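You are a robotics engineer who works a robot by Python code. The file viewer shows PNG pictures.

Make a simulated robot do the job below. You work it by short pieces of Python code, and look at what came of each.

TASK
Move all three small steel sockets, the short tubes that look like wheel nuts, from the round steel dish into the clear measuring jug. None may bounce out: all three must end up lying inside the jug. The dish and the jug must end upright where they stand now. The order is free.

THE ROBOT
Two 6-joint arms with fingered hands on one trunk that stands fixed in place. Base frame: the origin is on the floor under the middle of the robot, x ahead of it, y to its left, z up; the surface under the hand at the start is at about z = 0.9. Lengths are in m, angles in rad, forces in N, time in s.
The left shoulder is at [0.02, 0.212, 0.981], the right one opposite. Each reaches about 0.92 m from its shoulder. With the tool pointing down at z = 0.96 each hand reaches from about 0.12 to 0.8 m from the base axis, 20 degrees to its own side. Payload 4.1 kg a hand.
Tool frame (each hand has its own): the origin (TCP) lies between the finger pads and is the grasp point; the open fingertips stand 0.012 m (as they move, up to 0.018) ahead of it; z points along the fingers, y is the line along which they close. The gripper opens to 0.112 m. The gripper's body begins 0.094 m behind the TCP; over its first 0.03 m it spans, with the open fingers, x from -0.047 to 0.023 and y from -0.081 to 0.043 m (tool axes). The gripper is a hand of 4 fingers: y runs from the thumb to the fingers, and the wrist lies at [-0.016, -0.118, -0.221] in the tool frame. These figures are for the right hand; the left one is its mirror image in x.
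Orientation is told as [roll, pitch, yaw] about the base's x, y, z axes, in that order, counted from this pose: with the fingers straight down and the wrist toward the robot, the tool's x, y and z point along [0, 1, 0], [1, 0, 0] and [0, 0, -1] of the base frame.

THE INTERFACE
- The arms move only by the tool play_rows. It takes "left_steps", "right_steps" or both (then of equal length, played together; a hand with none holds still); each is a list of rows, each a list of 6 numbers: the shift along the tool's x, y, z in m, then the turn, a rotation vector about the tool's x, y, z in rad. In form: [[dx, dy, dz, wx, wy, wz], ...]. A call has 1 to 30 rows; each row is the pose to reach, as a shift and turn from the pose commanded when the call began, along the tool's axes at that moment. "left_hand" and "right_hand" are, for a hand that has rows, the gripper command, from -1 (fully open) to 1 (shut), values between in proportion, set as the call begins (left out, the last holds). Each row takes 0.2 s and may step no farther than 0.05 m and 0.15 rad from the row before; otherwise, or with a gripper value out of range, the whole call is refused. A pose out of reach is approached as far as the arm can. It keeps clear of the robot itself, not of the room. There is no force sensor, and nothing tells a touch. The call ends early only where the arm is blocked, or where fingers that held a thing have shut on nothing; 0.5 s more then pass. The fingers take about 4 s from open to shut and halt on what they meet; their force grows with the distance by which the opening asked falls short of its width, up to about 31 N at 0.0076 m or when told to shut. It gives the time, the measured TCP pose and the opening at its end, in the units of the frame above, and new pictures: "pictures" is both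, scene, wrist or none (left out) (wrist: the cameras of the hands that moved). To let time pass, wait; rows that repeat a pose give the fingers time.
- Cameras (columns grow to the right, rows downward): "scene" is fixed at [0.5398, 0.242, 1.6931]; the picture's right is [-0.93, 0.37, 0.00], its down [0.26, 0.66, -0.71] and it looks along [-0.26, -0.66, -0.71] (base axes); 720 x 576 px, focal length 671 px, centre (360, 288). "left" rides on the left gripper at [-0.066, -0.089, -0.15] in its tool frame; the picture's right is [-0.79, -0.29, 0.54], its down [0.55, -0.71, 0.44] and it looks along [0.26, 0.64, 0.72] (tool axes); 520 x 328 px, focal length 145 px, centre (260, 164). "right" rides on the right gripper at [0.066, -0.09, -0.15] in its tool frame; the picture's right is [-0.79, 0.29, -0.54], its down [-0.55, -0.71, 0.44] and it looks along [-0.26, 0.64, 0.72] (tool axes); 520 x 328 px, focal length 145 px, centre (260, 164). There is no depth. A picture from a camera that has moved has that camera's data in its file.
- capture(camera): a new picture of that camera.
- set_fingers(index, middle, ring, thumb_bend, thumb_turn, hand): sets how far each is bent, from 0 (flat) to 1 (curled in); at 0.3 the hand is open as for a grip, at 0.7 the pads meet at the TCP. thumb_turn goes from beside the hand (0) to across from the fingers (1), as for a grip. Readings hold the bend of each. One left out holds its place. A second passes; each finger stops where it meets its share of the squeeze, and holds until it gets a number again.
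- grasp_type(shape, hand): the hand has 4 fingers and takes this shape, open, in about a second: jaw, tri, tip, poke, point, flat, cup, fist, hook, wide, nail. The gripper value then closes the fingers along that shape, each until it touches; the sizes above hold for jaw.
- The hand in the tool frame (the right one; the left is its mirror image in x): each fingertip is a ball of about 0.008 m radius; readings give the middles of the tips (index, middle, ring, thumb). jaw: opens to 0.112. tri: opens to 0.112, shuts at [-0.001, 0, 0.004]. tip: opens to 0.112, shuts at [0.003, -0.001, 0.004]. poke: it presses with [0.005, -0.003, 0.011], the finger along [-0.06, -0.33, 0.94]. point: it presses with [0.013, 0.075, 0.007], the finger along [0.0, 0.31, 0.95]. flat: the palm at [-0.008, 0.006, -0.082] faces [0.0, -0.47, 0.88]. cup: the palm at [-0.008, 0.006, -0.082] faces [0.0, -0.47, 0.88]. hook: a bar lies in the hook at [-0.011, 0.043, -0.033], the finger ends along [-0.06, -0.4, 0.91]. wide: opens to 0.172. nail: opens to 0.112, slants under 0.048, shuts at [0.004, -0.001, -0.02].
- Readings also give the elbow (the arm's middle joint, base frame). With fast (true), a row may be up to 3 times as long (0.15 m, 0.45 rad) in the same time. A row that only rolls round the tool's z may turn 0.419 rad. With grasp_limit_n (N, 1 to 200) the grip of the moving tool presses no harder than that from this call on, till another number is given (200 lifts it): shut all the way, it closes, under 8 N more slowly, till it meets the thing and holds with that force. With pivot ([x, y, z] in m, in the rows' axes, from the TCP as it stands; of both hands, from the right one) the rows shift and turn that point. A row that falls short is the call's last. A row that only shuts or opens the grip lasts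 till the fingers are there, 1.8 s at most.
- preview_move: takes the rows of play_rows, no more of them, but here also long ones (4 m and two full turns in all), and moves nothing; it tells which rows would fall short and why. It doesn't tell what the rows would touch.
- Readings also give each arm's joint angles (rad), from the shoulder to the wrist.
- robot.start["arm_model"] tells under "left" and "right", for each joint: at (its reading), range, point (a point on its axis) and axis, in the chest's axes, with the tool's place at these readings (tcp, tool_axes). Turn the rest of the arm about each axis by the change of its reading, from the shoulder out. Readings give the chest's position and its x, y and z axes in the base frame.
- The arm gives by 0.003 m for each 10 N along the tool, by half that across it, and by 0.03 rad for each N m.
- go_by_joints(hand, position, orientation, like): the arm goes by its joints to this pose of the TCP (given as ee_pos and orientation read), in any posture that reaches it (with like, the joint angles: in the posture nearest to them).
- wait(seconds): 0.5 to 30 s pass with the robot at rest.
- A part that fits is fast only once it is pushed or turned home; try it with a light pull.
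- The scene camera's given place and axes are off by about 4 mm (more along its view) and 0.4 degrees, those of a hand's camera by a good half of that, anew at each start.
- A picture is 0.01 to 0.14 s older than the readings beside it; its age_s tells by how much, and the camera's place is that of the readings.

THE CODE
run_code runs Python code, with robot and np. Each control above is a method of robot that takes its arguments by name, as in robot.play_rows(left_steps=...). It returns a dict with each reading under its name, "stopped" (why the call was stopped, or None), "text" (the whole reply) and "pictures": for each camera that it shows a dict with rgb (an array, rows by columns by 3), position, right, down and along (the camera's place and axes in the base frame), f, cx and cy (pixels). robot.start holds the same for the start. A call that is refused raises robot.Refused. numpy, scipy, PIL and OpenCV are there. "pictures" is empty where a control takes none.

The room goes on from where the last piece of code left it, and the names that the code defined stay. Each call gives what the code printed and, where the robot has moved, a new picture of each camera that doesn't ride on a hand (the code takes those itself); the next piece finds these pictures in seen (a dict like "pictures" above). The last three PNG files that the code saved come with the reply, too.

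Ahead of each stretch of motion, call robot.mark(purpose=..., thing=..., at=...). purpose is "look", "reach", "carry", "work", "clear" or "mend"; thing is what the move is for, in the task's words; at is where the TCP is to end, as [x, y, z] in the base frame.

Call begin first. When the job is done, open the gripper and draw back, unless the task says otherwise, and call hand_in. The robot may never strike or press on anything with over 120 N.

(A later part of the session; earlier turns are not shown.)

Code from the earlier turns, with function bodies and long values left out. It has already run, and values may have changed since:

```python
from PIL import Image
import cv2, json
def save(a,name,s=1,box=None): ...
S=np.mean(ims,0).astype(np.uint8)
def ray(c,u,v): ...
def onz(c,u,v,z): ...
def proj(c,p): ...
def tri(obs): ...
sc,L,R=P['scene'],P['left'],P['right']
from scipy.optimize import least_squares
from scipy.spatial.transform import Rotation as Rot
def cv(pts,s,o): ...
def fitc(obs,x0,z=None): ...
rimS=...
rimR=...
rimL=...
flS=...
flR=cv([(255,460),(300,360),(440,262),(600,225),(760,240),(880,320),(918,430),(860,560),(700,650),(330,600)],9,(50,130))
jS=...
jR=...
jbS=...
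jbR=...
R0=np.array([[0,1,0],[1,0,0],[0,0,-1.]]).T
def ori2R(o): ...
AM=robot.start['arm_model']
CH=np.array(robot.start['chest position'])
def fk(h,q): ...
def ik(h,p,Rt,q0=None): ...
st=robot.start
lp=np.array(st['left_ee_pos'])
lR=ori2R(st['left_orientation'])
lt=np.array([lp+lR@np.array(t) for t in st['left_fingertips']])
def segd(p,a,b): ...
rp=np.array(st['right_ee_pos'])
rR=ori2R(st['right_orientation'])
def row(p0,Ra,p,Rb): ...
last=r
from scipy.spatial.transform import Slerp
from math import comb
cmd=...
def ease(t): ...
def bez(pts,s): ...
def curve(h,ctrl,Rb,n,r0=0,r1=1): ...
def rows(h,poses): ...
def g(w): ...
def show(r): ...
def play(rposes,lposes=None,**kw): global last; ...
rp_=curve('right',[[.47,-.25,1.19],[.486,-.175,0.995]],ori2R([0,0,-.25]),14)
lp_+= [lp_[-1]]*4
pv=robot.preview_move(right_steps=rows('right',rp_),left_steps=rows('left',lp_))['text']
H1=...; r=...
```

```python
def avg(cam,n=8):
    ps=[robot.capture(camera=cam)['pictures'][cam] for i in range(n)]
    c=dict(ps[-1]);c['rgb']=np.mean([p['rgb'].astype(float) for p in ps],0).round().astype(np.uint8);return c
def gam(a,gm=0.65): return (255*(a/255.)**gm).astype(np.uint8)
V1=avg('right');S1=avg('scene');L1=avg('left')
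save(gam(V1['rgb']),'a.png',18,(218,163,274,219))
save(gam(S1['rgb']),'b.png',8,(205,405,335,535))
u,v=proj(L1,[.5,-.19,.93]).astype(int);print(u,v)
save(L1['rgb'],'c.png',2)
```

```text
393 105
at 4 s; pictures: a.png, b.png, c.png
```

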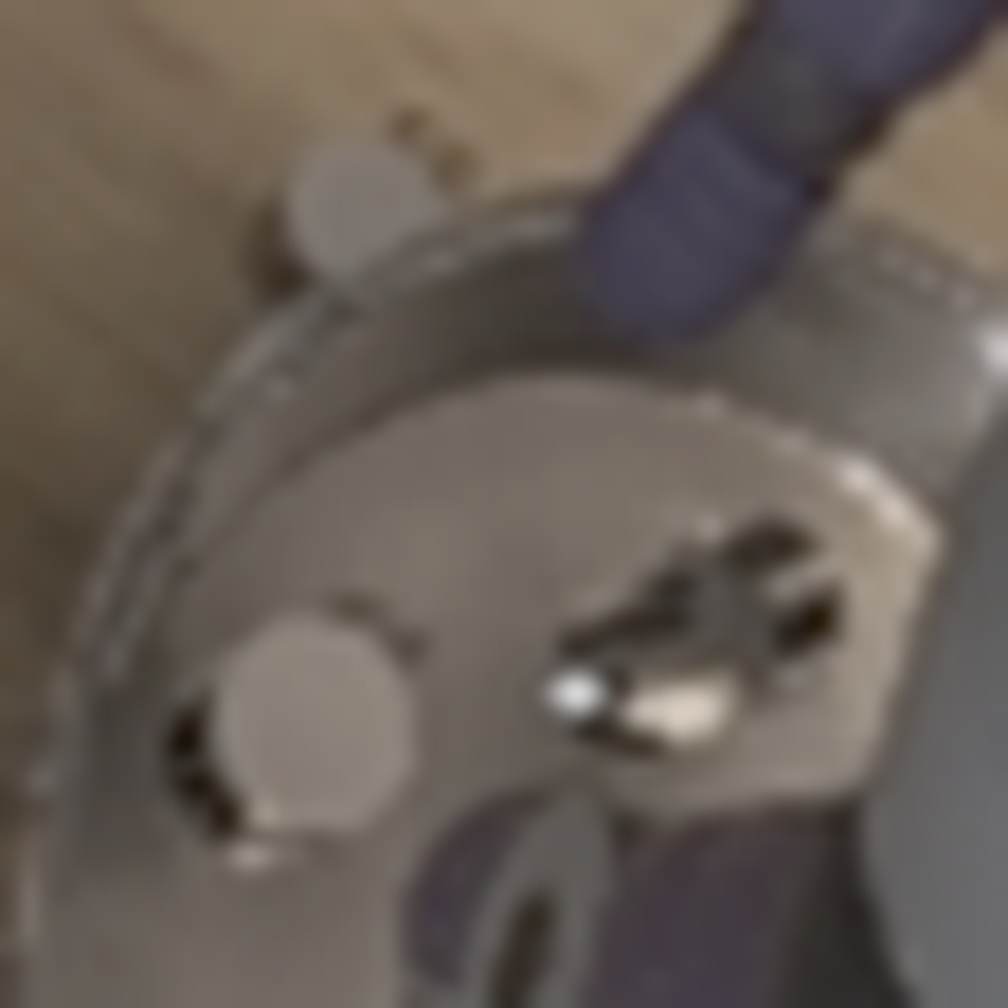

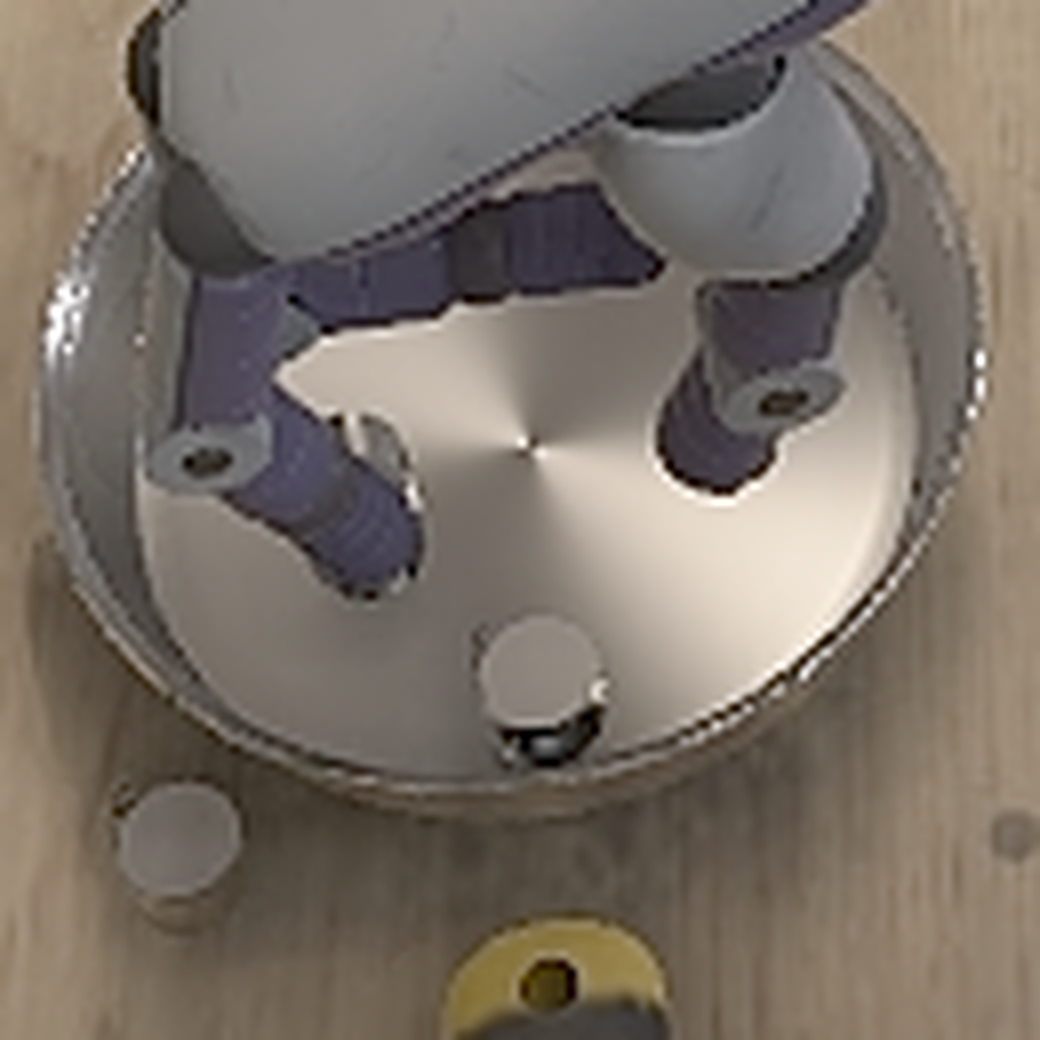

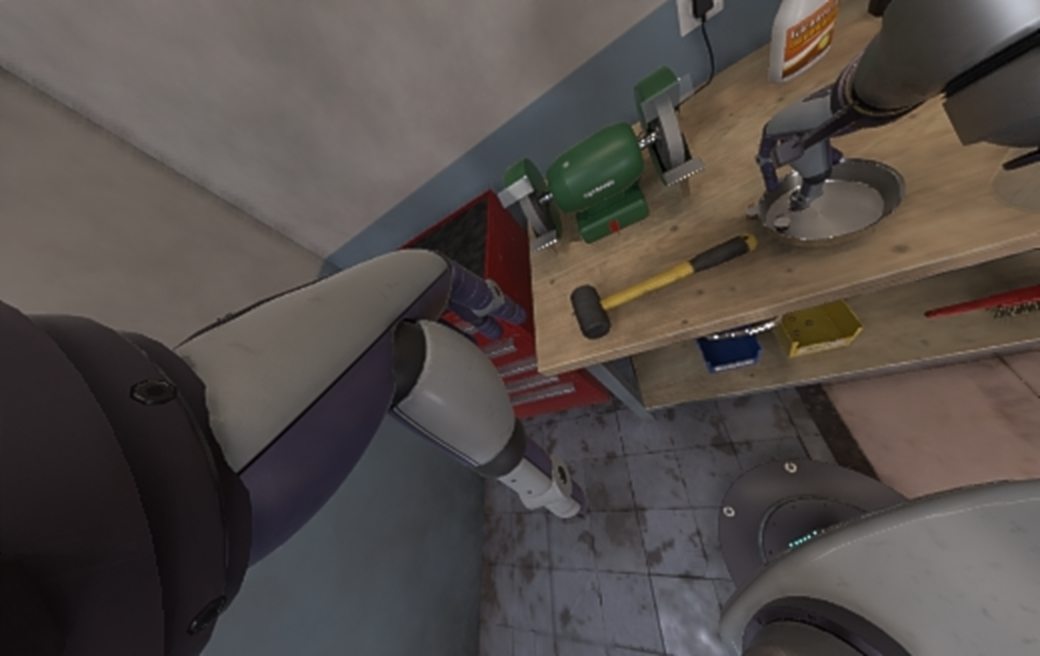

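```python
def blob(c,u,v,r=5):
    a=c['rgb'].astype(float).sum(2)
    for k in range(4):
        x0,y0=int(u)-r,int(v)-r;w=a[y0:y0+2*r+1,x0:x0+2*r+1]
        bg=np.median(np.r_[w[0],w[-1],w[:,0],w[:,-1]]);d=bg-w;d=np.clip(d-0.35*d.max(),0,None)
        Y,X=np.mgrid[:2*r+1,:2*r+1];u=x0+.5+(d*X).sum()/d.sum();v=y0+.5+(d*Y).sum()/d.sum()
    return u,v
for (u,v) in [(250,295),(193.5,245),(140.5,218),(200,127.5),(117.5,190.5)]:
    u,v=blob(V1,u,v,8);p=onz(V1,u,v,.91);obs=[(V1,u,v)]
    for c,rr in ((S1,7),(R,6),(L,4),(L1,5)):
        a,b=proj(c,p)
        if 10<a<c['rgb'].shape[1]-10 and 10<b<c['rgb'].shape[0]-10:
            a2,b2=blob(c,a,b,rr)
            if np.hypot(a2-a,b2-b)<4: obs.append((c,a2,b2))
    if len(obs)>1: print(tri(obs))
o2=[(V1,218+316/18,163+720/18),(S1,205+540/8,405+671/8),(L,275+295/12,120+528/12),(R,50+367/9,130+342/9)]
print('s2',tri(o2),tri(o2[:2]),tri([o2[0],o2[3]]))
print('s3',tri([(V1,218+362/18,163+207/18),(S1,205+180/8,405+838/8)]))
def tips(r): return np.array([np.array(r['right_ee_pos'])+ori2R(r['right_orientation'])@np.array(t) for t in r['right_fingertips']])
T=tips(H1);print(T,(proj(S1,T)-[205,405])*8,(proj(V1,T)-[218,163])*18)
save(gam(L1['rgb']),'c.png',18,(365,80,421,136))
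```

```text
(array([ 0.3738, -0.2309,  0.9037]), [array([-0.11, -0.35]), array([0.34, 0.07]), array([-0.15,  0.58]), array([ 0.72, -0.63])])
(array([ 0.4256, -0.1347,  0.9079]), [array([0.72, 0.07]), array([1.32, 0.61]), array([ 0.6 , -0.02]), array([-0.35, -0.13])])
(array([ 0.448 , -0.0633,  0.9029]), [array([ 0.47, -0.53]), array([-0.07,  0.25]), array([ 0.33, -0.07])])
(array([ 0.6258, -0.0822,  0.9069]), [array([ 0.22, -1.19]), array([0.54, 0.28]), array([-0.36,  0.08]), array([0.69, 0.42])])
(array([ 0.4719, -0.0284,  0.9097]), [array([0.12, 0.16]), array([-0.04, -0.  ])])
s2 (array([ 0.487 , -0.1734,  0.9356]), [array([ 0.94, -0.16]), array([1.25, 1.27]), array([-0.26, -0.19]), array([0.29, 0.28])]) (array([ 0.4874, -0.1739,  0.9352]), [array([ 1.15, -0.25]), array([0.89, 1.19])]) (array([ 0.4874, -0.1725,  0.9345]), [array([ 0.13, -0.37]), array([-0.11,  0.27])])
s3 (array([ 0.5453, -0.175 ,  0.921 ]), [array([ 1.19, -0.15]), array([0.96, 1.56])])
[[ 0.5117 -0.1742  0.9894]
 [ 0.4663 -0.1828  1.0292]
 [ 0.4579 -0.1962  1.0405]
 [ 0.4598 -0.1689  0.9909]] [[351.1708 551.9834]
 [610.6932 253.1679]
 [632.7192 116.0765]
 [702.6125 458.24  ]] [[ 690.1051  238.8949]
 [1101.4471  714.7794]
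 [1422.9615  874.9418]
 [ 557.9608  902.5338]]
at 4 s; pictures: c.png
```

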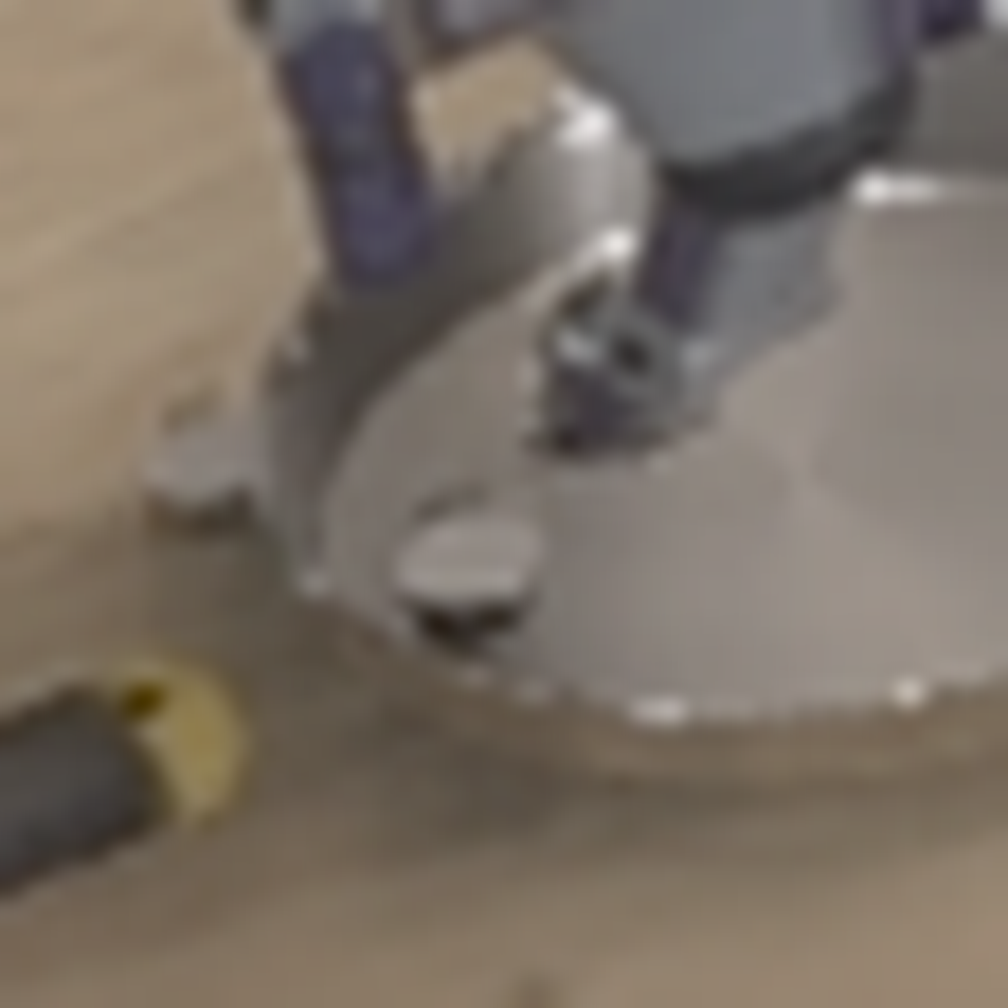

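```python
for c,n in ((sc,0),(S1,0),(R,1),(V1,1),(L,2),(L1,2)): c['id']=n
sc['rgb']=S
def corr(c,X):
    x=X[6*c['id']:6*c['id']+6];B=np.array([c['right'],c['down'],c['along']]).T
    B2=B@Rot.from_rotvec(x[3:]).as_matrix();d=dict(c);d['position']=c['position']+B@x[:3]
    d['right'],d['down'],d['along']=B2.T;return d
tab=[]
for (u,v) in [(250,295),(193.5,245),(140.5,218),(200,127.5),(117.5,190.5)]:
    u,v=blob(V1,u,v,8);p=onz(V1,u,v,.906);obs=[(V1,u,v)]
    for c,rr in ((S1,7),(R,6),(L,4),(L1,5)):
        a,b=proj(c,p)
        if 10<a<c['rgb'].shape[1]-10 and 10<b<c['rgb'].shape[0]-10:
            a2,b2=blob(c,a,b,rr)
            if np.hypot(a2-a,b2-b)<(6 if c is S1 else 3): obs.append((c,a2,b2))
    tab.append(obs);print([o[0]['id'] for o in obs])
free=[o2+[(L1,365+470/18,80+560/18)],
 [(V1,218+362/18,163+207/18),(S1,205+180/8,405+838/8),(L1,365+205/18,80+463/18)],
 [(sc,210+765/12,445+1000/12),(L,275+175/12,120+637/12),(R,50+98/9,130+262/9),(V1,195+12.3,148+39.3),(L1,365+143/18,80+700/18)],
 [(sc,210+735/12,445+190/12),(R,50+625/9,130+435/9),(L1,365+800/18,80+480/18)]]
known=[(T[0],S1,205+365/8,405+540/8),(T[3],S1,205+718/8,405+440/8),(T[0],V1,218+675/18,163+250/18)]
def res(x):
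    X=x[:18];out=list(X/np.r_[[.004,.004,.006],[.007]*3,[.0022]*3,[.004]*3,[.0022]*3,[.004]*3]);k=19
    for o in tab:
        p=[x[k],x[k+1],x[18]];k+=2
        for c,u,v in o: out+=list((proj(corr(c,X),p)-[u,v])/.45)
    for o in free:
        p=x[k:k+3];k+=3
        for c,u,v in o: out+=list((proj(corr(c,X),p)-[u,v])/.45)
    for p,c,u,v in known: out+=list((proj(corr(c,X),p)-[u,v])/1.2)
    return np.array(out)
x0=np.r_[np.zeros(18),.906,np.concatenate([tri(o)[0][:2] for o in tab]),np.concatenate([tri(o)[0] for o in free])]
rs=least_squares(res,x0,loss='soft_l1');X=rs.x[:18];print(X.reshape(3,6),'table',rs.x[18]);print(rs.x[-12:].reshape(4,3),np.round(rs.fun[18:],1))
def overlay(c,cyls,ctr,half,size=500):
    c2=corr(c,X);u,v=proj(c2,ctr);x0,y0=int(u-half),int(v-half);s=size/(2*half)
    a=np.array(Image.fromarray(gam(c['rgb'])).crop((x0,y0,x0+2*half,y0+2*half)).resize((size,size),Image.LANCZOS))
    for (x,y,r,z) in cyls:
        th=np.linspace(0,2*np.pi,36);pp=(proj(c2,np.c_[x+r*np.cos(th),y+r*np.sin(th),z+0*th])-[x0,y0])*s
        for p in pp: cv2.circle(a,tuple(int(k) for k in p),1,(255,0,0),-1)
    return a
p1=tri([(corr(c,X),u,v) for c,u,v in [(sc,210+478/12,445+277/12),(R,50+603/9,130+303/9),(V1,218+700/18,163+640/18),(L,275+318/12,120+408/12)]]);print(p1)
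p1=p1[0];p2=rs.x[-12:-9];p3=rs.x[-9:-6]
def sheet(cyl,ctr,name,cams=None):
    cams=cams or [(sc,20),(V1,15),(R,12),(L1,10)]
    a=[overlay(c,cyl,ctr,h) for c,h in cams];Image.fromarray(np.vstack([np.hstack(a[:2]),np.hstack(a[2:])]) if len(a)==4 else np.hstack(a)).save(name)
sheet([(p1[0],p1[1],.0095,z) for z in (p1[2]-.013,p1[2]+.013)],p1,'a.png')
sheet([(p2[0],p2[1],.0095,z) for z in (p2[2]-.016,p2[2])],p2,'b.png')
```

```text
[1, 1, 2, 2]
[1, 0, 1, 2]
[1, 2, 2]
[1, 1, 2, 2]
[1, 2]
[[-0.0012  0.0002 -0.0004 -0.0024 -0.0012 -0.0032]
 [ 0.0003 -0.0004  0.0026 -0.0006  0.0064 -0.0031]
 [-0.0009 -0.0007 -0.0016  0.0009  0.0028 -0.0022]] table 0.9010770271144396
[[ 0.4899 -0.1765  0.9296]
 [ 0.5482 -0.1775  0.9159]
 [ 0.5029 -0.1287  0.9268]
 [ 0.4789 -0.2245  0.9126]] [ 0.  -0.1  0.   0.3 -0.4  0.5  0.3 -0.2 -0.4 -0.2  0.3 -0.4  0.3 -0.1
 -0.6 -0.1 -0.1 -0.1 -0.2 -0.3  0.3  0.4 -0.2 -0.8  0.3  0.   0.   0.
  1.5  2.7  0.  -0.   0.1  0.1 -0.2  0.1 -0.   0.1 -0.3 -0.1  0.   0.3
  0.  -0.6  0.2  0.3  0.1  0.2 -0.4 -0.5 -0.3 -0.1  0.4  0.3 -0.4  0.4
  0.6  0.  -0.6  0.3  0.1  0.4  0.1  0.1  0.2 -0.9 -0.3 -0.7 -0.5  0.1
 -0.3 -0.2]
(array([ 0.508 , -0.2148,  0.9296]), [array([ 0.25, -0.17]), array([0.19, 0.3 ]), array([-0.04, -0.2 ]), array([-0.18, -0.02])])
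at 4 s; pictures: a.png, b.png
```

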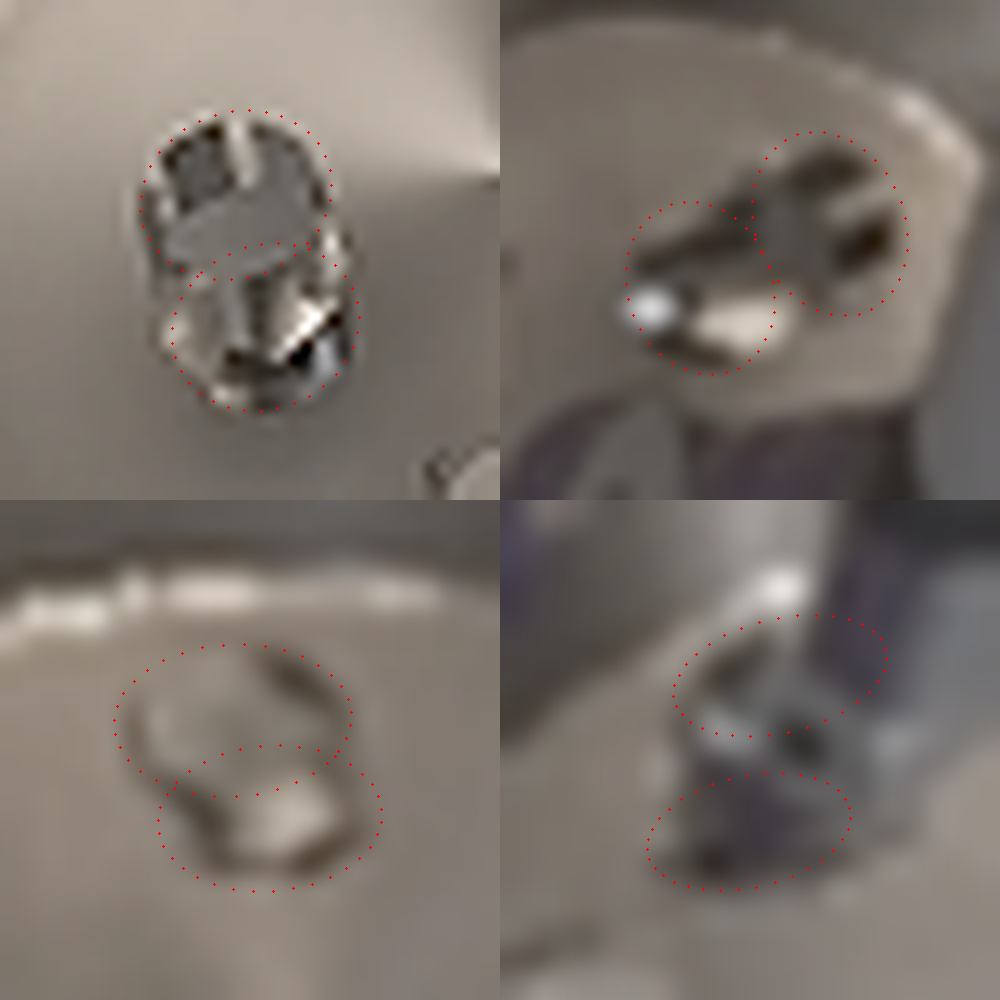

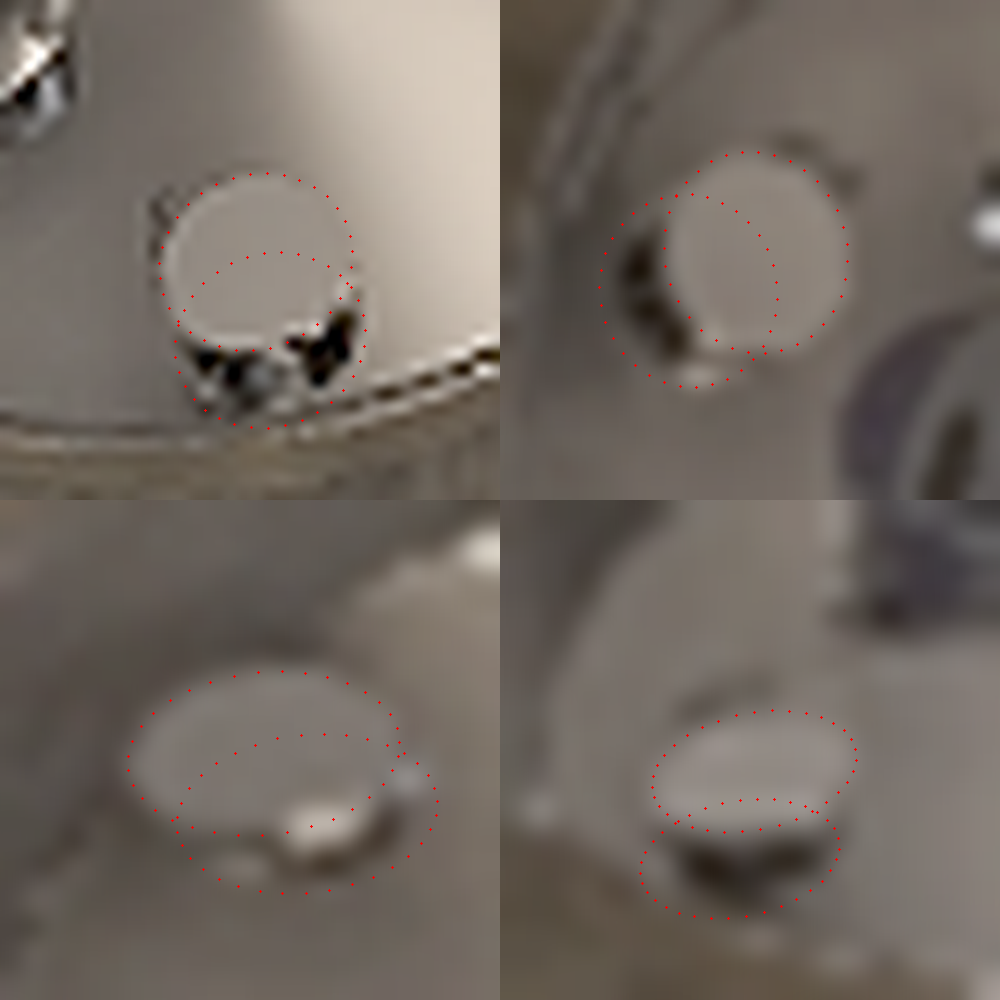

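```python
def rect(c,ctr,z,half=.025,n=250,norm=True):
    c2=corr(c,X);t=np.linspace(half,-half,n);GX,GY=np.meshgrid(t,t,indexing='ij')
    uv=proj(c2,np.stack([ctr[0]+GX,ctr[1]+GY,z+0*GX],-1))-.5
    a=cv2.remap(c['rgb'].astype(np.float32),uv[...,0].astype(np.float32),uv[...,1].astype(np.float32),cv2.INTER_LANCZOS4)
    a=np.clip(a,1,255)**.6
    lo,hi=np.percentile(a,[.3,99.7]) if norm else (0,255**.6)
    a=(np.clip((a-lo)/(hi-lo),0,1)*255).astype(np.uint8);cv2.drawMarker(a,(n//2,n//2),(255,0,0),0,7);return a
Image.fromarray(np.vstack([np.hstack([rect(c,p1,z,n=330) for c in (sc,V1,L,R)]) for z in (.914,.924,.934,.943)])).save('a.png')
Image.fromarray(np.vstack([np.hstack([rect(c,p,p[2],n=330) for c in (sc,V1,L1,R)]) for p in (p2,p3)])).save('b.png')
```

```text
at 4 s; pictures: a.png, b.png
```

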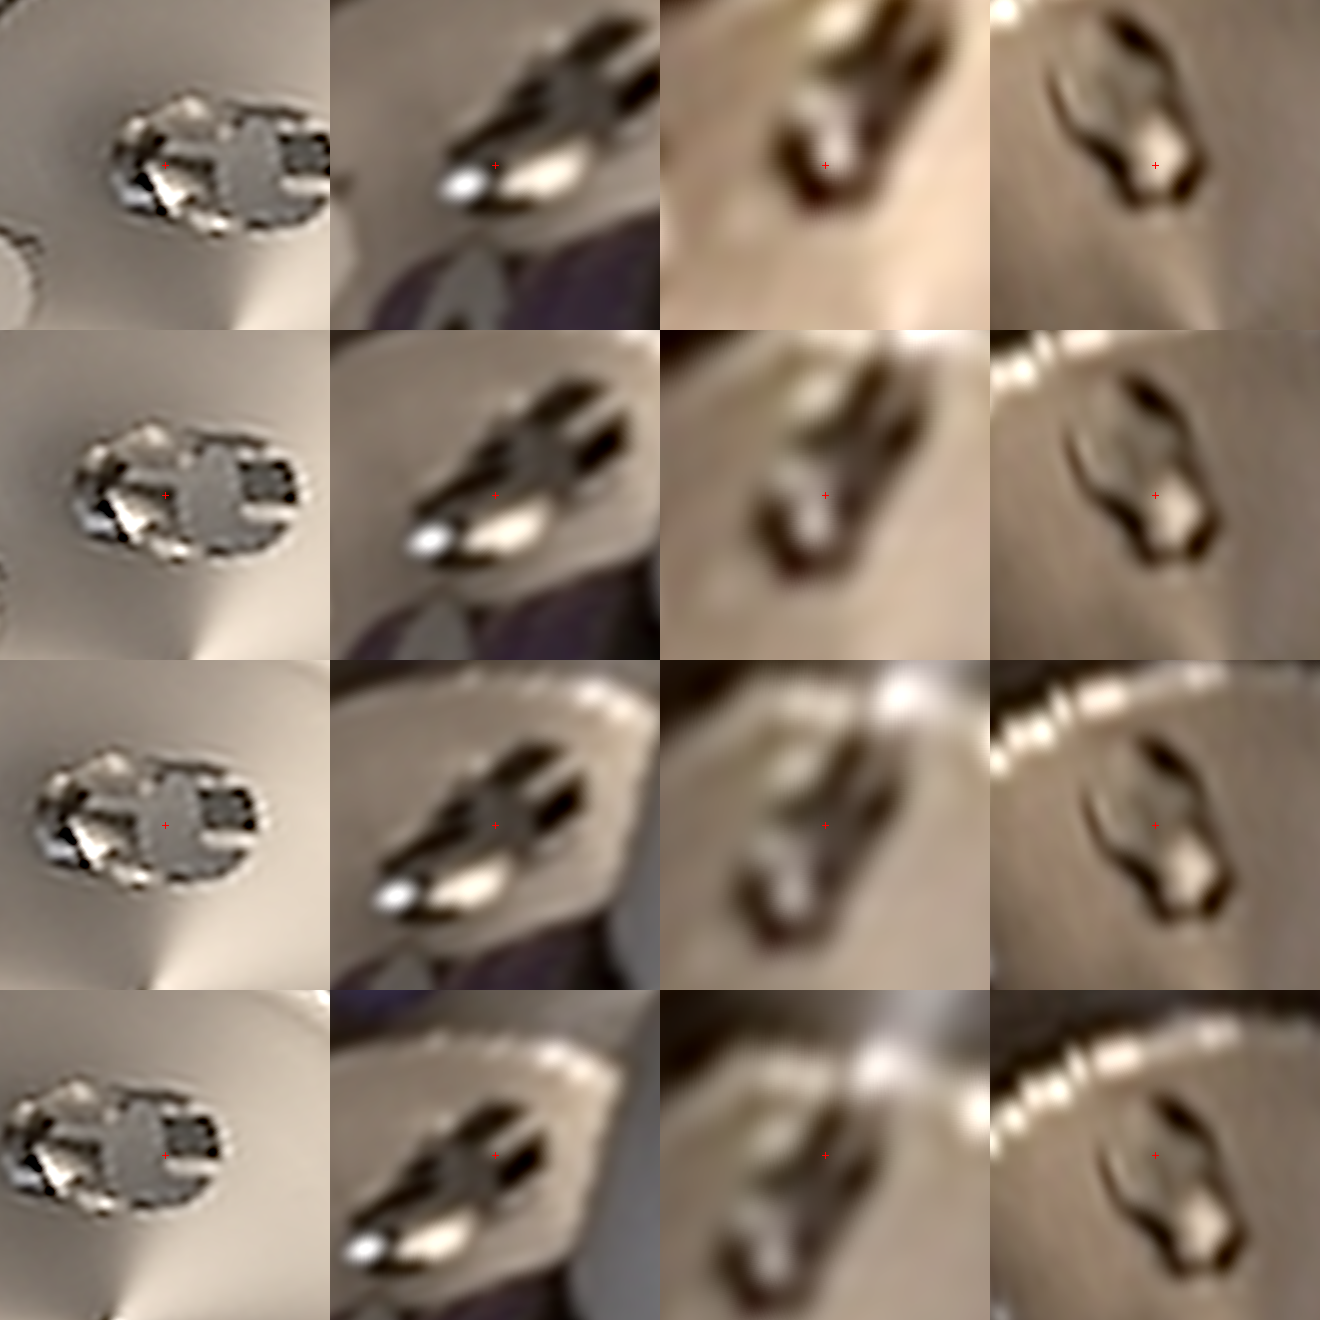

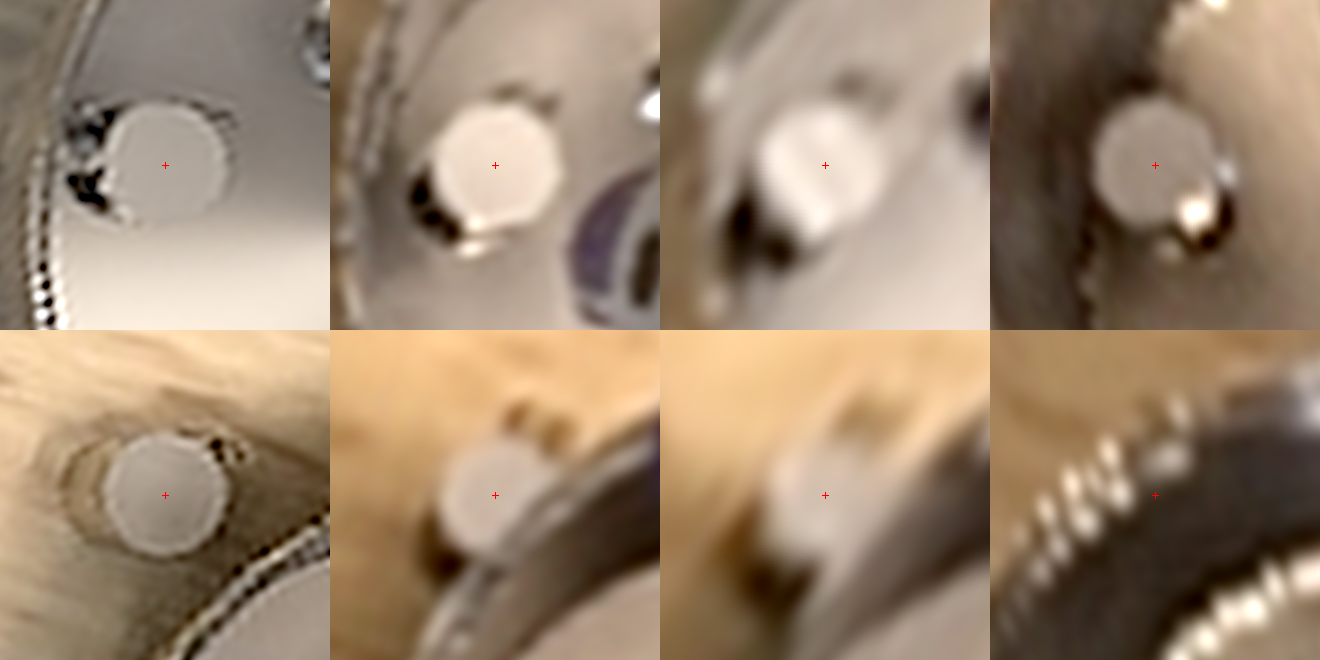

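```python
C=lambda c:corr(c,X)
dish=fitc([(C(sc),rimS),(C(R),rimR),(C(L),rimL)],[.47,-.22,.07,.94]);print('dish rim',dish)
print('dish floor',fitc([(C(sc),flS),(C(R),flR)],[.47,-.22,.07,.91]))
print('jug rim',fitc([(C(sc),jS),(C(R),jR)],[.35,-.35,.06,1.05]))
print('jug bottom',fitc([(C(sc),jbS),(C(R),jbR)],[.35,-.35,.05,.91]))
Hp=np.array(H1['right_ee_pos']);HR=ori2R(H1['right_orientation'])
for nm,a,b in [('idxPIP',(207,460),(755,20)),('thumbIP',(783,400),(520,675)),('midPIP',(280,320),(860,155))]:
    p,e=tri([(C(S1),205+a[0]/8,405+a[1]/8),(C(V1),195+b[0]/10,148+b[1]/10)]);print(nm,HR.T@(p-Hp),e)
PM=np.array([0.004,-0.0007,0.0042])
Rg=ori2R([0,0,-.55]);tg=np.array([0.508,-0.2148,0.934])-Rg@PM
robot.mark(purpose='reach',thing='first steel socket in the dish',at=[float(x) for x in tg])
ps=curve('right',[tg+[0,0,.05],tg+[0,0,.04],tg],Rg,8,0,.6)
for p,Rr in ps: print(p,[p+Rr@np.array(H1['right_fingertips'][i]) for i in (0,3)])
r=play(ps,pictures='both');H2=r
V2=avg('right');S2=avg('scene');L2=avg('left')
cy=[(p1[0],p1[1],.0095,z) for z in (.914,.942)]
sheet(cy,p1,'a.png',[(S2,45),(V2,35),(L2,25),(V2,18)])
```

```text
dish rim (array([ 0.4784, -0.2248,  0.0751,  0.9417]), np.float64(0.0012580560914275663))
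dish floor (array([ 0.4792, -0.2252,  0.063 ,  0.9151]), np.float64(0.000941948719776842))
jug rim (array([ 0.3521, -0.3808,  0.0592,  1.047 ]), np.float64(0.0011221227215585418))
jug bottom (array([ 0.3518, -0.3815,  0.0482,  0.904 ]), np.float64(0.0012766261556981225))
idxPIP [ 0.0174  0.0419 -0.0352] [array([-0.02, -0.18]), array([-0.14, -0.02])]
thumbIP [ 0.0105 -0.0378 -0.0215] [array([0.22, 0.39]), array([ 0.53, -0.04])]
midPIP [-0.0013  0.0315 -0.0376] [array([0.07, 0.47]), array([0.45, 0.09])]
[ 0.4887 -0.1806  0.9941] [array([ 0.515 , -0.1798,  0.9891]), array([ 0.4633, -0.1728,  0.9906])]
[ 0.493  -0.1898  0.9921] [array([ 0.5193, -0.1906,  0.9871]), array([ 0.4682, -0.1805,  0.9886])]
[ 0.4983 -0.2011  0.9885] [array([ 0.5245, -0.2038,  0.9835]), array([ 0.4742, -0.19  ,  0.985 ])]
[ 0.5034 -0.2119  0.9807] [array([ 0.5292, -0.2167,  0.9757]), array([ 0.4803, -0.1989,  0.9772])]
[ 0.5059 -0.2172  0.9678] [array([ 0.5315, -0.2233,  0.9628]), array([ 0.4835, -0.203 ,  0.9643])]
[ 0.5064 -0.2184  0.9549] [array([ 0.532 , -0.2245,  0.9499]), array([ 0.484 , -0.2042,  0.9514])]
[ 0.5065 -0.2186  0.9445] [array([ 0.5321, -0.2246,  0.9395]), array([ 0.4841, -0.2044,  0.941 ])]
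[ 0.5065 -0.2186  0.9382] [array([ 0.5321, -0.2247,  0.9332]), array([ 0.4841, -0.2044,  0.9347])]
{'stopped': None, 'clock': 6.2, 'right_ee_pos': [0.5063, -0.2201, 0.9377], 'right_orientation': [-0.001, 0.0, -0.547], 'right_width': 0.0355, 'right_bend': [0.58, 0.91, 0.94, 0.58, 1.0], 'right_fingertips': [[0.0082, 0.025, 0.005], [-0.0114, -0.0168, -0.0348], [-0.0265, -0.0216, -0.0461], [0.0004, -0.0265, 0.0035]], 'right_joint angles': [-0.269, 0.337, 0.0, 2.246, -1.499, 0.757, 1.986]}
Traceback (most recent call last):
  File "code12", line 18, in <module>
    sheet(cy,p1,'a.png',[(S2,45),(V2,35),(L2,25),(V2,18)])
    ~~~~~^^^^^^^^^^^^^^^^^^^^^^^^^^^^^^^^^^^^^^^^^^^^^^^^^
  File "code10", line 45, in sheet
    a=[overlay(c,cyl,ctr,h) for c,h in cams];Image.fromarray(np.vstack([np.hstack(a[:2]),np.hstack(a[2:])]) if len(a)==4 else np.hstack(a)).save(name)
       ~~~~~~~^^^^^^^^^^^^^
  File "code10", line 35, in overlay
    c2=corr(c,X);u,v=proj(c2,ctr);x0,y0=int(u-half),int(v-half);s=size/(2*half)
  File "code10", line 5, in corr
    x=X[6*c['id']:6*c['id']+6];B=np.array([c['right'],c['down'],c['along']]).T
          ~^^^^^^
KeyError: 'id'
at 6 s; pictures: scene
```

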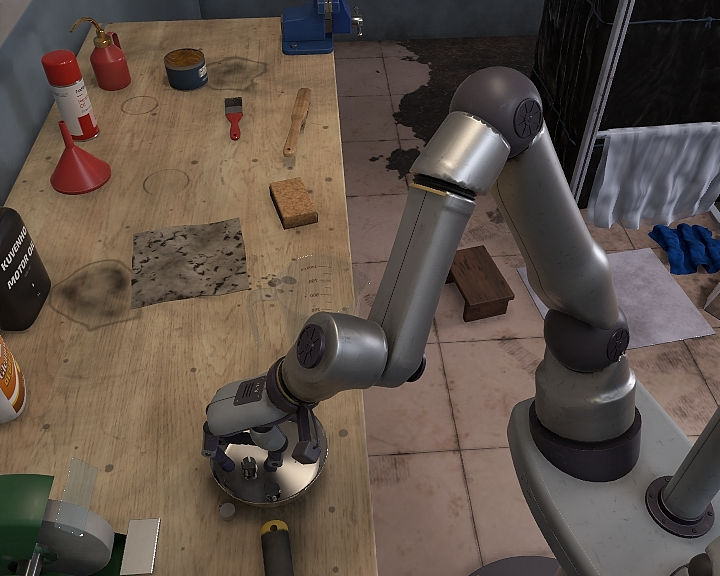

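```python
def avg(cam,n=8):
    ps=[robot.capture(camera=cam)['pictures'][cam] for i in range(n)]
    c=dict(ps[-1]);c['rgb']=np.mean([p['rgb'].astype(float) for p in ps],0).round().astype(np.uint8);c['id']=['scene','right','left'].index(cam);return c
S2['id'],V2['id'],L2['id']=0,1,2
T2=tips(H2);print(T2,(T2[0]+T2[3])/2)
sheet(cy+[(t[0],t[1],.008,t[2]) for t in T2[[0,3]]],p1,'a.png',[(S2,45),(V2,35),(L2,25),(V2,18)])
Image.fromarray(overlay(V2,[],[.51,-.195,.93],40,1000)).save('b.png')
Image.fromarray(overlay(S2,[],[.51,-.195,.93],45,1000)).save('c.png')
```

```text
[[ 0.5319 -0.2261  0.9327]
 [ 0.486  -0.2211  0.9725]
 [ 0.4741 -0.2315  0.9838]
 [ 0.4839 -0.206   0.9342]] [ 0.5079 -0.216   0.9334]
at 6 s; pictures: a.png, b.png, c.png
```

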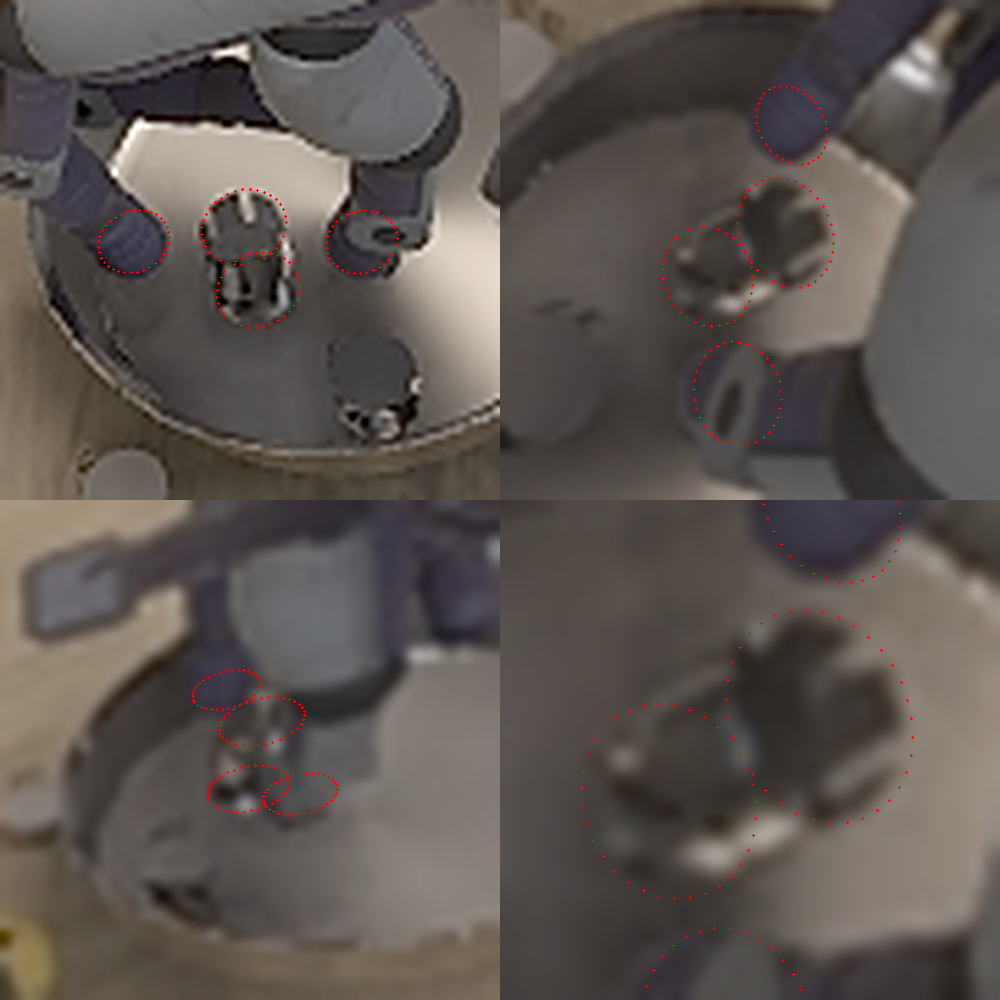

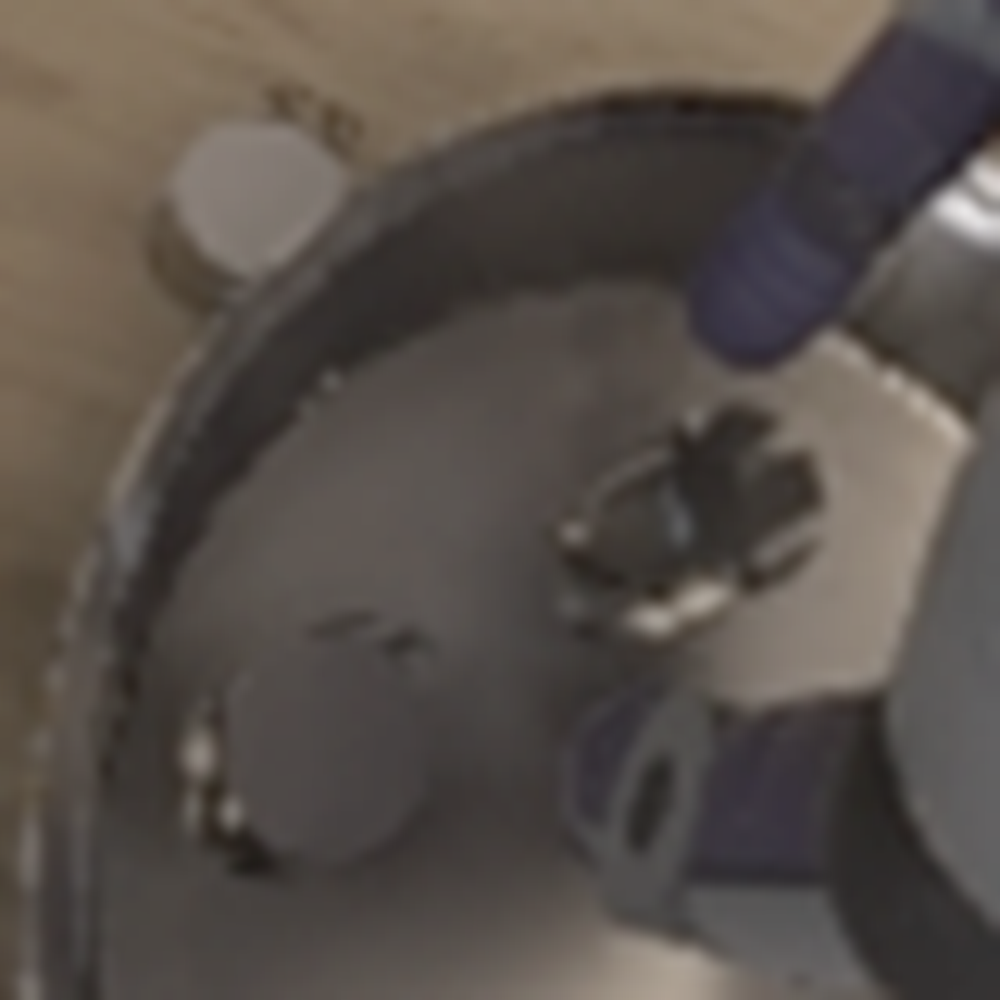

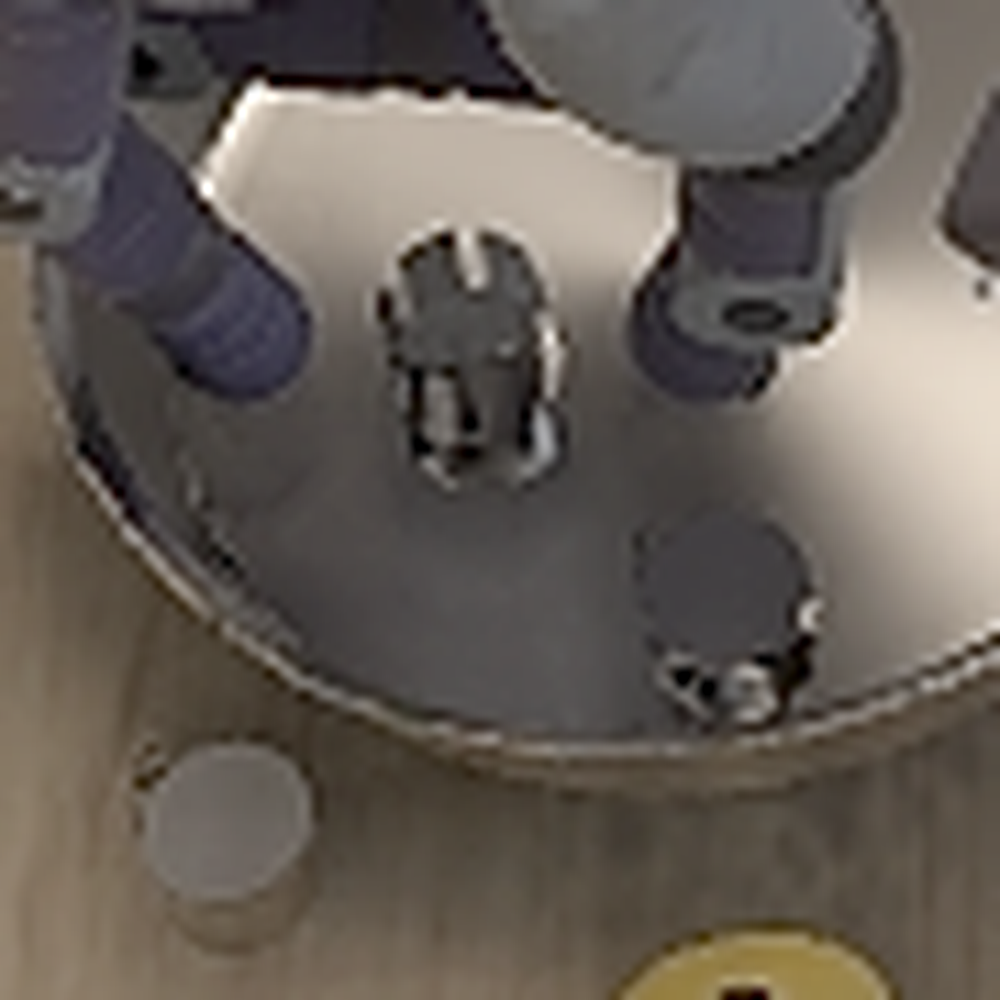

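```python
r=play([tuple(cmd['right'])],right_hand=1,grasp_limit_n=10);H3=r
V3=avg('right');S3=avg('scene');L3=avg('left')
sheet([],p1,'a.png',[(S3,45),(V3,35),(L3,25),(V3,18)])
```

```text
{'stopped': None, 'clock': 7.7, 'right_ee_pos': [0.5062, -0.2201, 0.9379], 'right_orientation': [-0.001, 0.0, -0.547], 'right_width': 0.0187, 'right_bend': [0.66, 0.94, 0.97, 0.63, 1.0], 'right_fingertips': [[0.0073, 0.0142, 0.0038], [-0.0107, -0.0179, -0.0416], [-0.0272, -0.023, -0.0525], [-0.0006, -0.0171, 0.0026]], 'right_joint angles': [-0.269, 0.337, 0.0, 2.246, -1.499, 0.757, 1.986]}
at 8 s; pictures: scene, a.png
```

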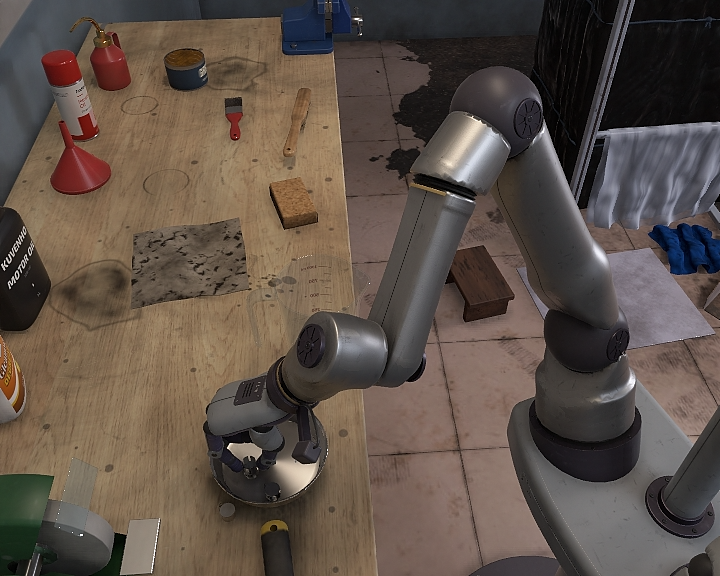

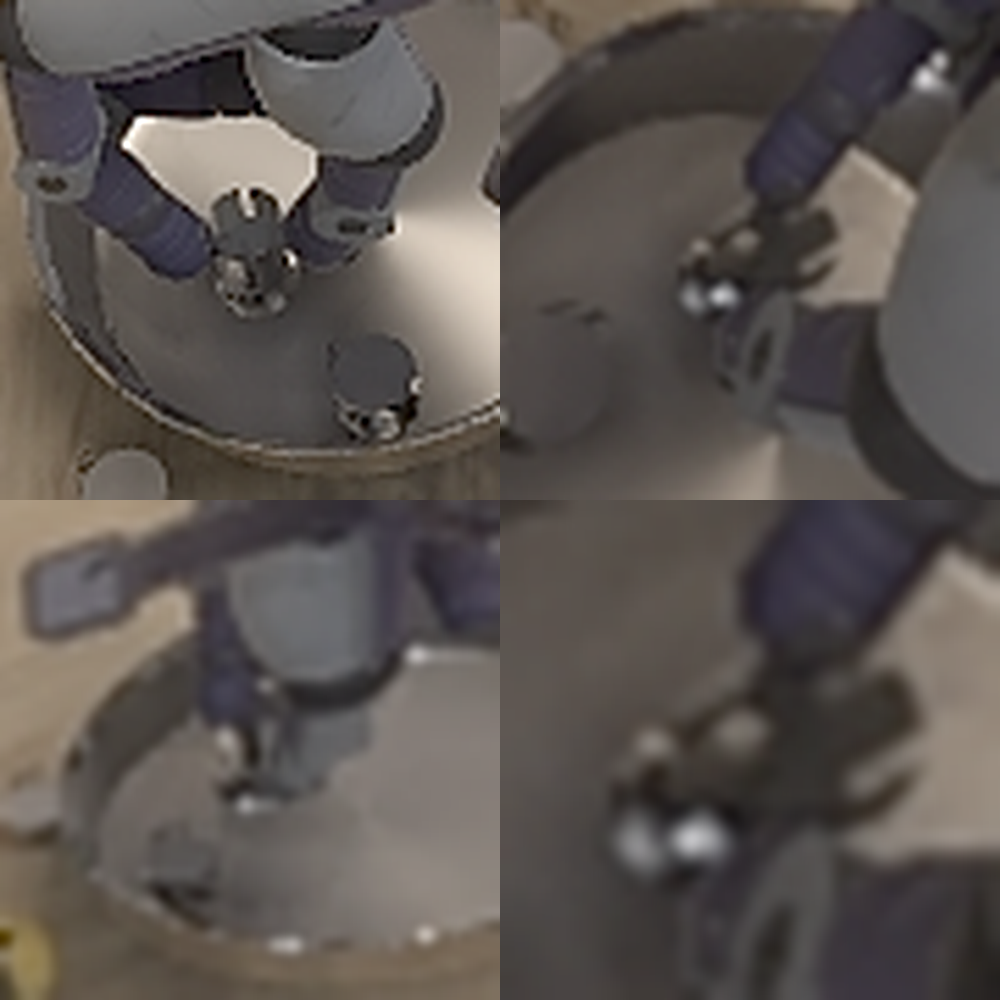

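```python
from scipy.optimize import minimize
def caps(a,b,ra,rb,n=6): return [np.r_[np.array(a)*(1-t)+np.array(b)*t,ra*(1-t)+rb*t] for t in np.linspace(0,1,n)]
def hand(w):
    d=(w-.0355)/2
    it=(.008,.025+d,.005);ip=(.009,.042+d*.45,-.035);im=(.011,.03,-.078)
    tt=(0,-.0265-d,.0035);ti=(.001,-.038-d*.7,-.0215);tm=(0,-.043-d*.4,-.055);tb=(-.003,-.04,-.095)
    s=caps(it,ip,.0085,.011)+caps(ip,im,.011,.015)+caps(tt,ti,.009,.011)+caps(ti,tm,.011,.014)+caps(tm,tb,.015,.021)
    s+=caps((-.011,-.017,-.036),(-.012,.031,-.037),.008,.011)+caps((-.012,.031,-.037),(-.014,.03,-.082),.011,.015)
    s+=caps((-.027,-.022,-.046),(-.034,.026,-.04),.008,.011)+caps((-.034,.026,-.04),(-.037,.028,-.08),.011,.015)
    for x in (-.033,-.013,.007): s+=caps((x,.025,-.087),(x*.7-.004,-.055,-.13),.019,.024)
    s+=caps((-.016,-.062,-.147),(-.016,-.118,-.221),.042,.045)+[np.array([.066,-.09,-.15,.028])]
    return np.array(s)
def drawhand(c,r,w,ctr,half,size=900):
    a=overlay(c,[],ctr,half,size);c2=C(c);u,v=proj(c2,ctr);x0,y0=int(u-half),int(v-half);s=size/(2*half)
    Hs=hand(w);W=np.array(r['right_ee_pos'])+Hs[:,:3]@ori2R(r['right_orientation']).T
    for p,rr in zip(W,Hs[:,3]):
        q=(proj(c2,p)-[x0,y0])*s;cv2.circle(a,(int(q[0]),int(q[1])),int(rr*c2['f']/((p-c2['position'])@c2['along'])*s),(255,0,0),1)
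    return a
Image.fromarray(np.hstack([drawhand(S1,H1,.0355,[.46,-.17,1.07],85,750),drawhand(S3,H3,.0187,[.48,-.2,1.0],85,750)])).save('a.png')
JC=np.array([.352,-.381]);JZ=1.047
def jugclear(p,Rr,w):
    Hs=hand(w);W=p+Hs[:,:3]@Rr.T;q=np.c_[np.linalg.norm(W[:,:2]-JC,axis=1),W[:,2]]
    a=np.array([.047,.904]);b=np.array([.058,JZ]);t=np.clip((q-a)@(b-a)/((b-a)@(b-a)),0,1)
    return (np.linalg.norm(q-a-t[:,None]*(b-a),axis=1)-Hs[:,3]).min()
for z in (1.02,1.01,1.0,.99,.98):
  for pit in (-.15,0,.15,.3):
    f=lambda x:-jugclear(np.r_[JC+x,z],ori2R([0,pit,-.55]),.028)
    o=minimize(f,[0.002,0.002],method='Nelder-Mead',options=dict(initial_simplex=[[0,0],[.006,0],[0,.006]],xatol=1e-5,fatol=1e-6));print(z,pit,o.x,round(-o.fun,4))
```

```text
1.02 -0.15 [ 0.0037 -0.0075] 0.0089
1.02 0 [-0.0015 -0.0007] 0.0086
1.02 0.15 [-0.0057  0.0045] 0.0079
1.02 0.3 [-0.0092  0.0086] 0.0075
1.01 -0.15 [ 0.006  -0.0042] 0.0046
1.01 0 [0.     0.0015] 0.0059
1.01 0.15 [-0.0045  0.0064] 0.0065
1.01 0.3 [-0.0084  0.0111] 0.0056
1.0 -0.15 [ 0.0073 -0.0046] 0.0024
1.0 0 [0.0014 0.0012] 0.0038
1.0 0.15 [-0.0035  0.0082] 0.0051
1.0 0.3 [-0.0077  0.0137] 0.0037
0.99 -0.15 [ 0.0081 -0.0052] 0.0006
0.99 0 [0.0022 0.0016] 0.0023
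0.99 0.15 [-0.0021  0.0094] 0.0032
0.99 0.3 [-0.0071  0.016 ] 0.0017
0.98 -0.15 [ 0.0089 -0.0059] -0.0012
0.98 0 [0.0029 0.0026] 0.0012
0.98 0.15 [-0.0012  0.0112] 0.0018
0.98 0.3 [-0.0067  0.018 ] -0.0003
at 8 s; pictures: a.png
```

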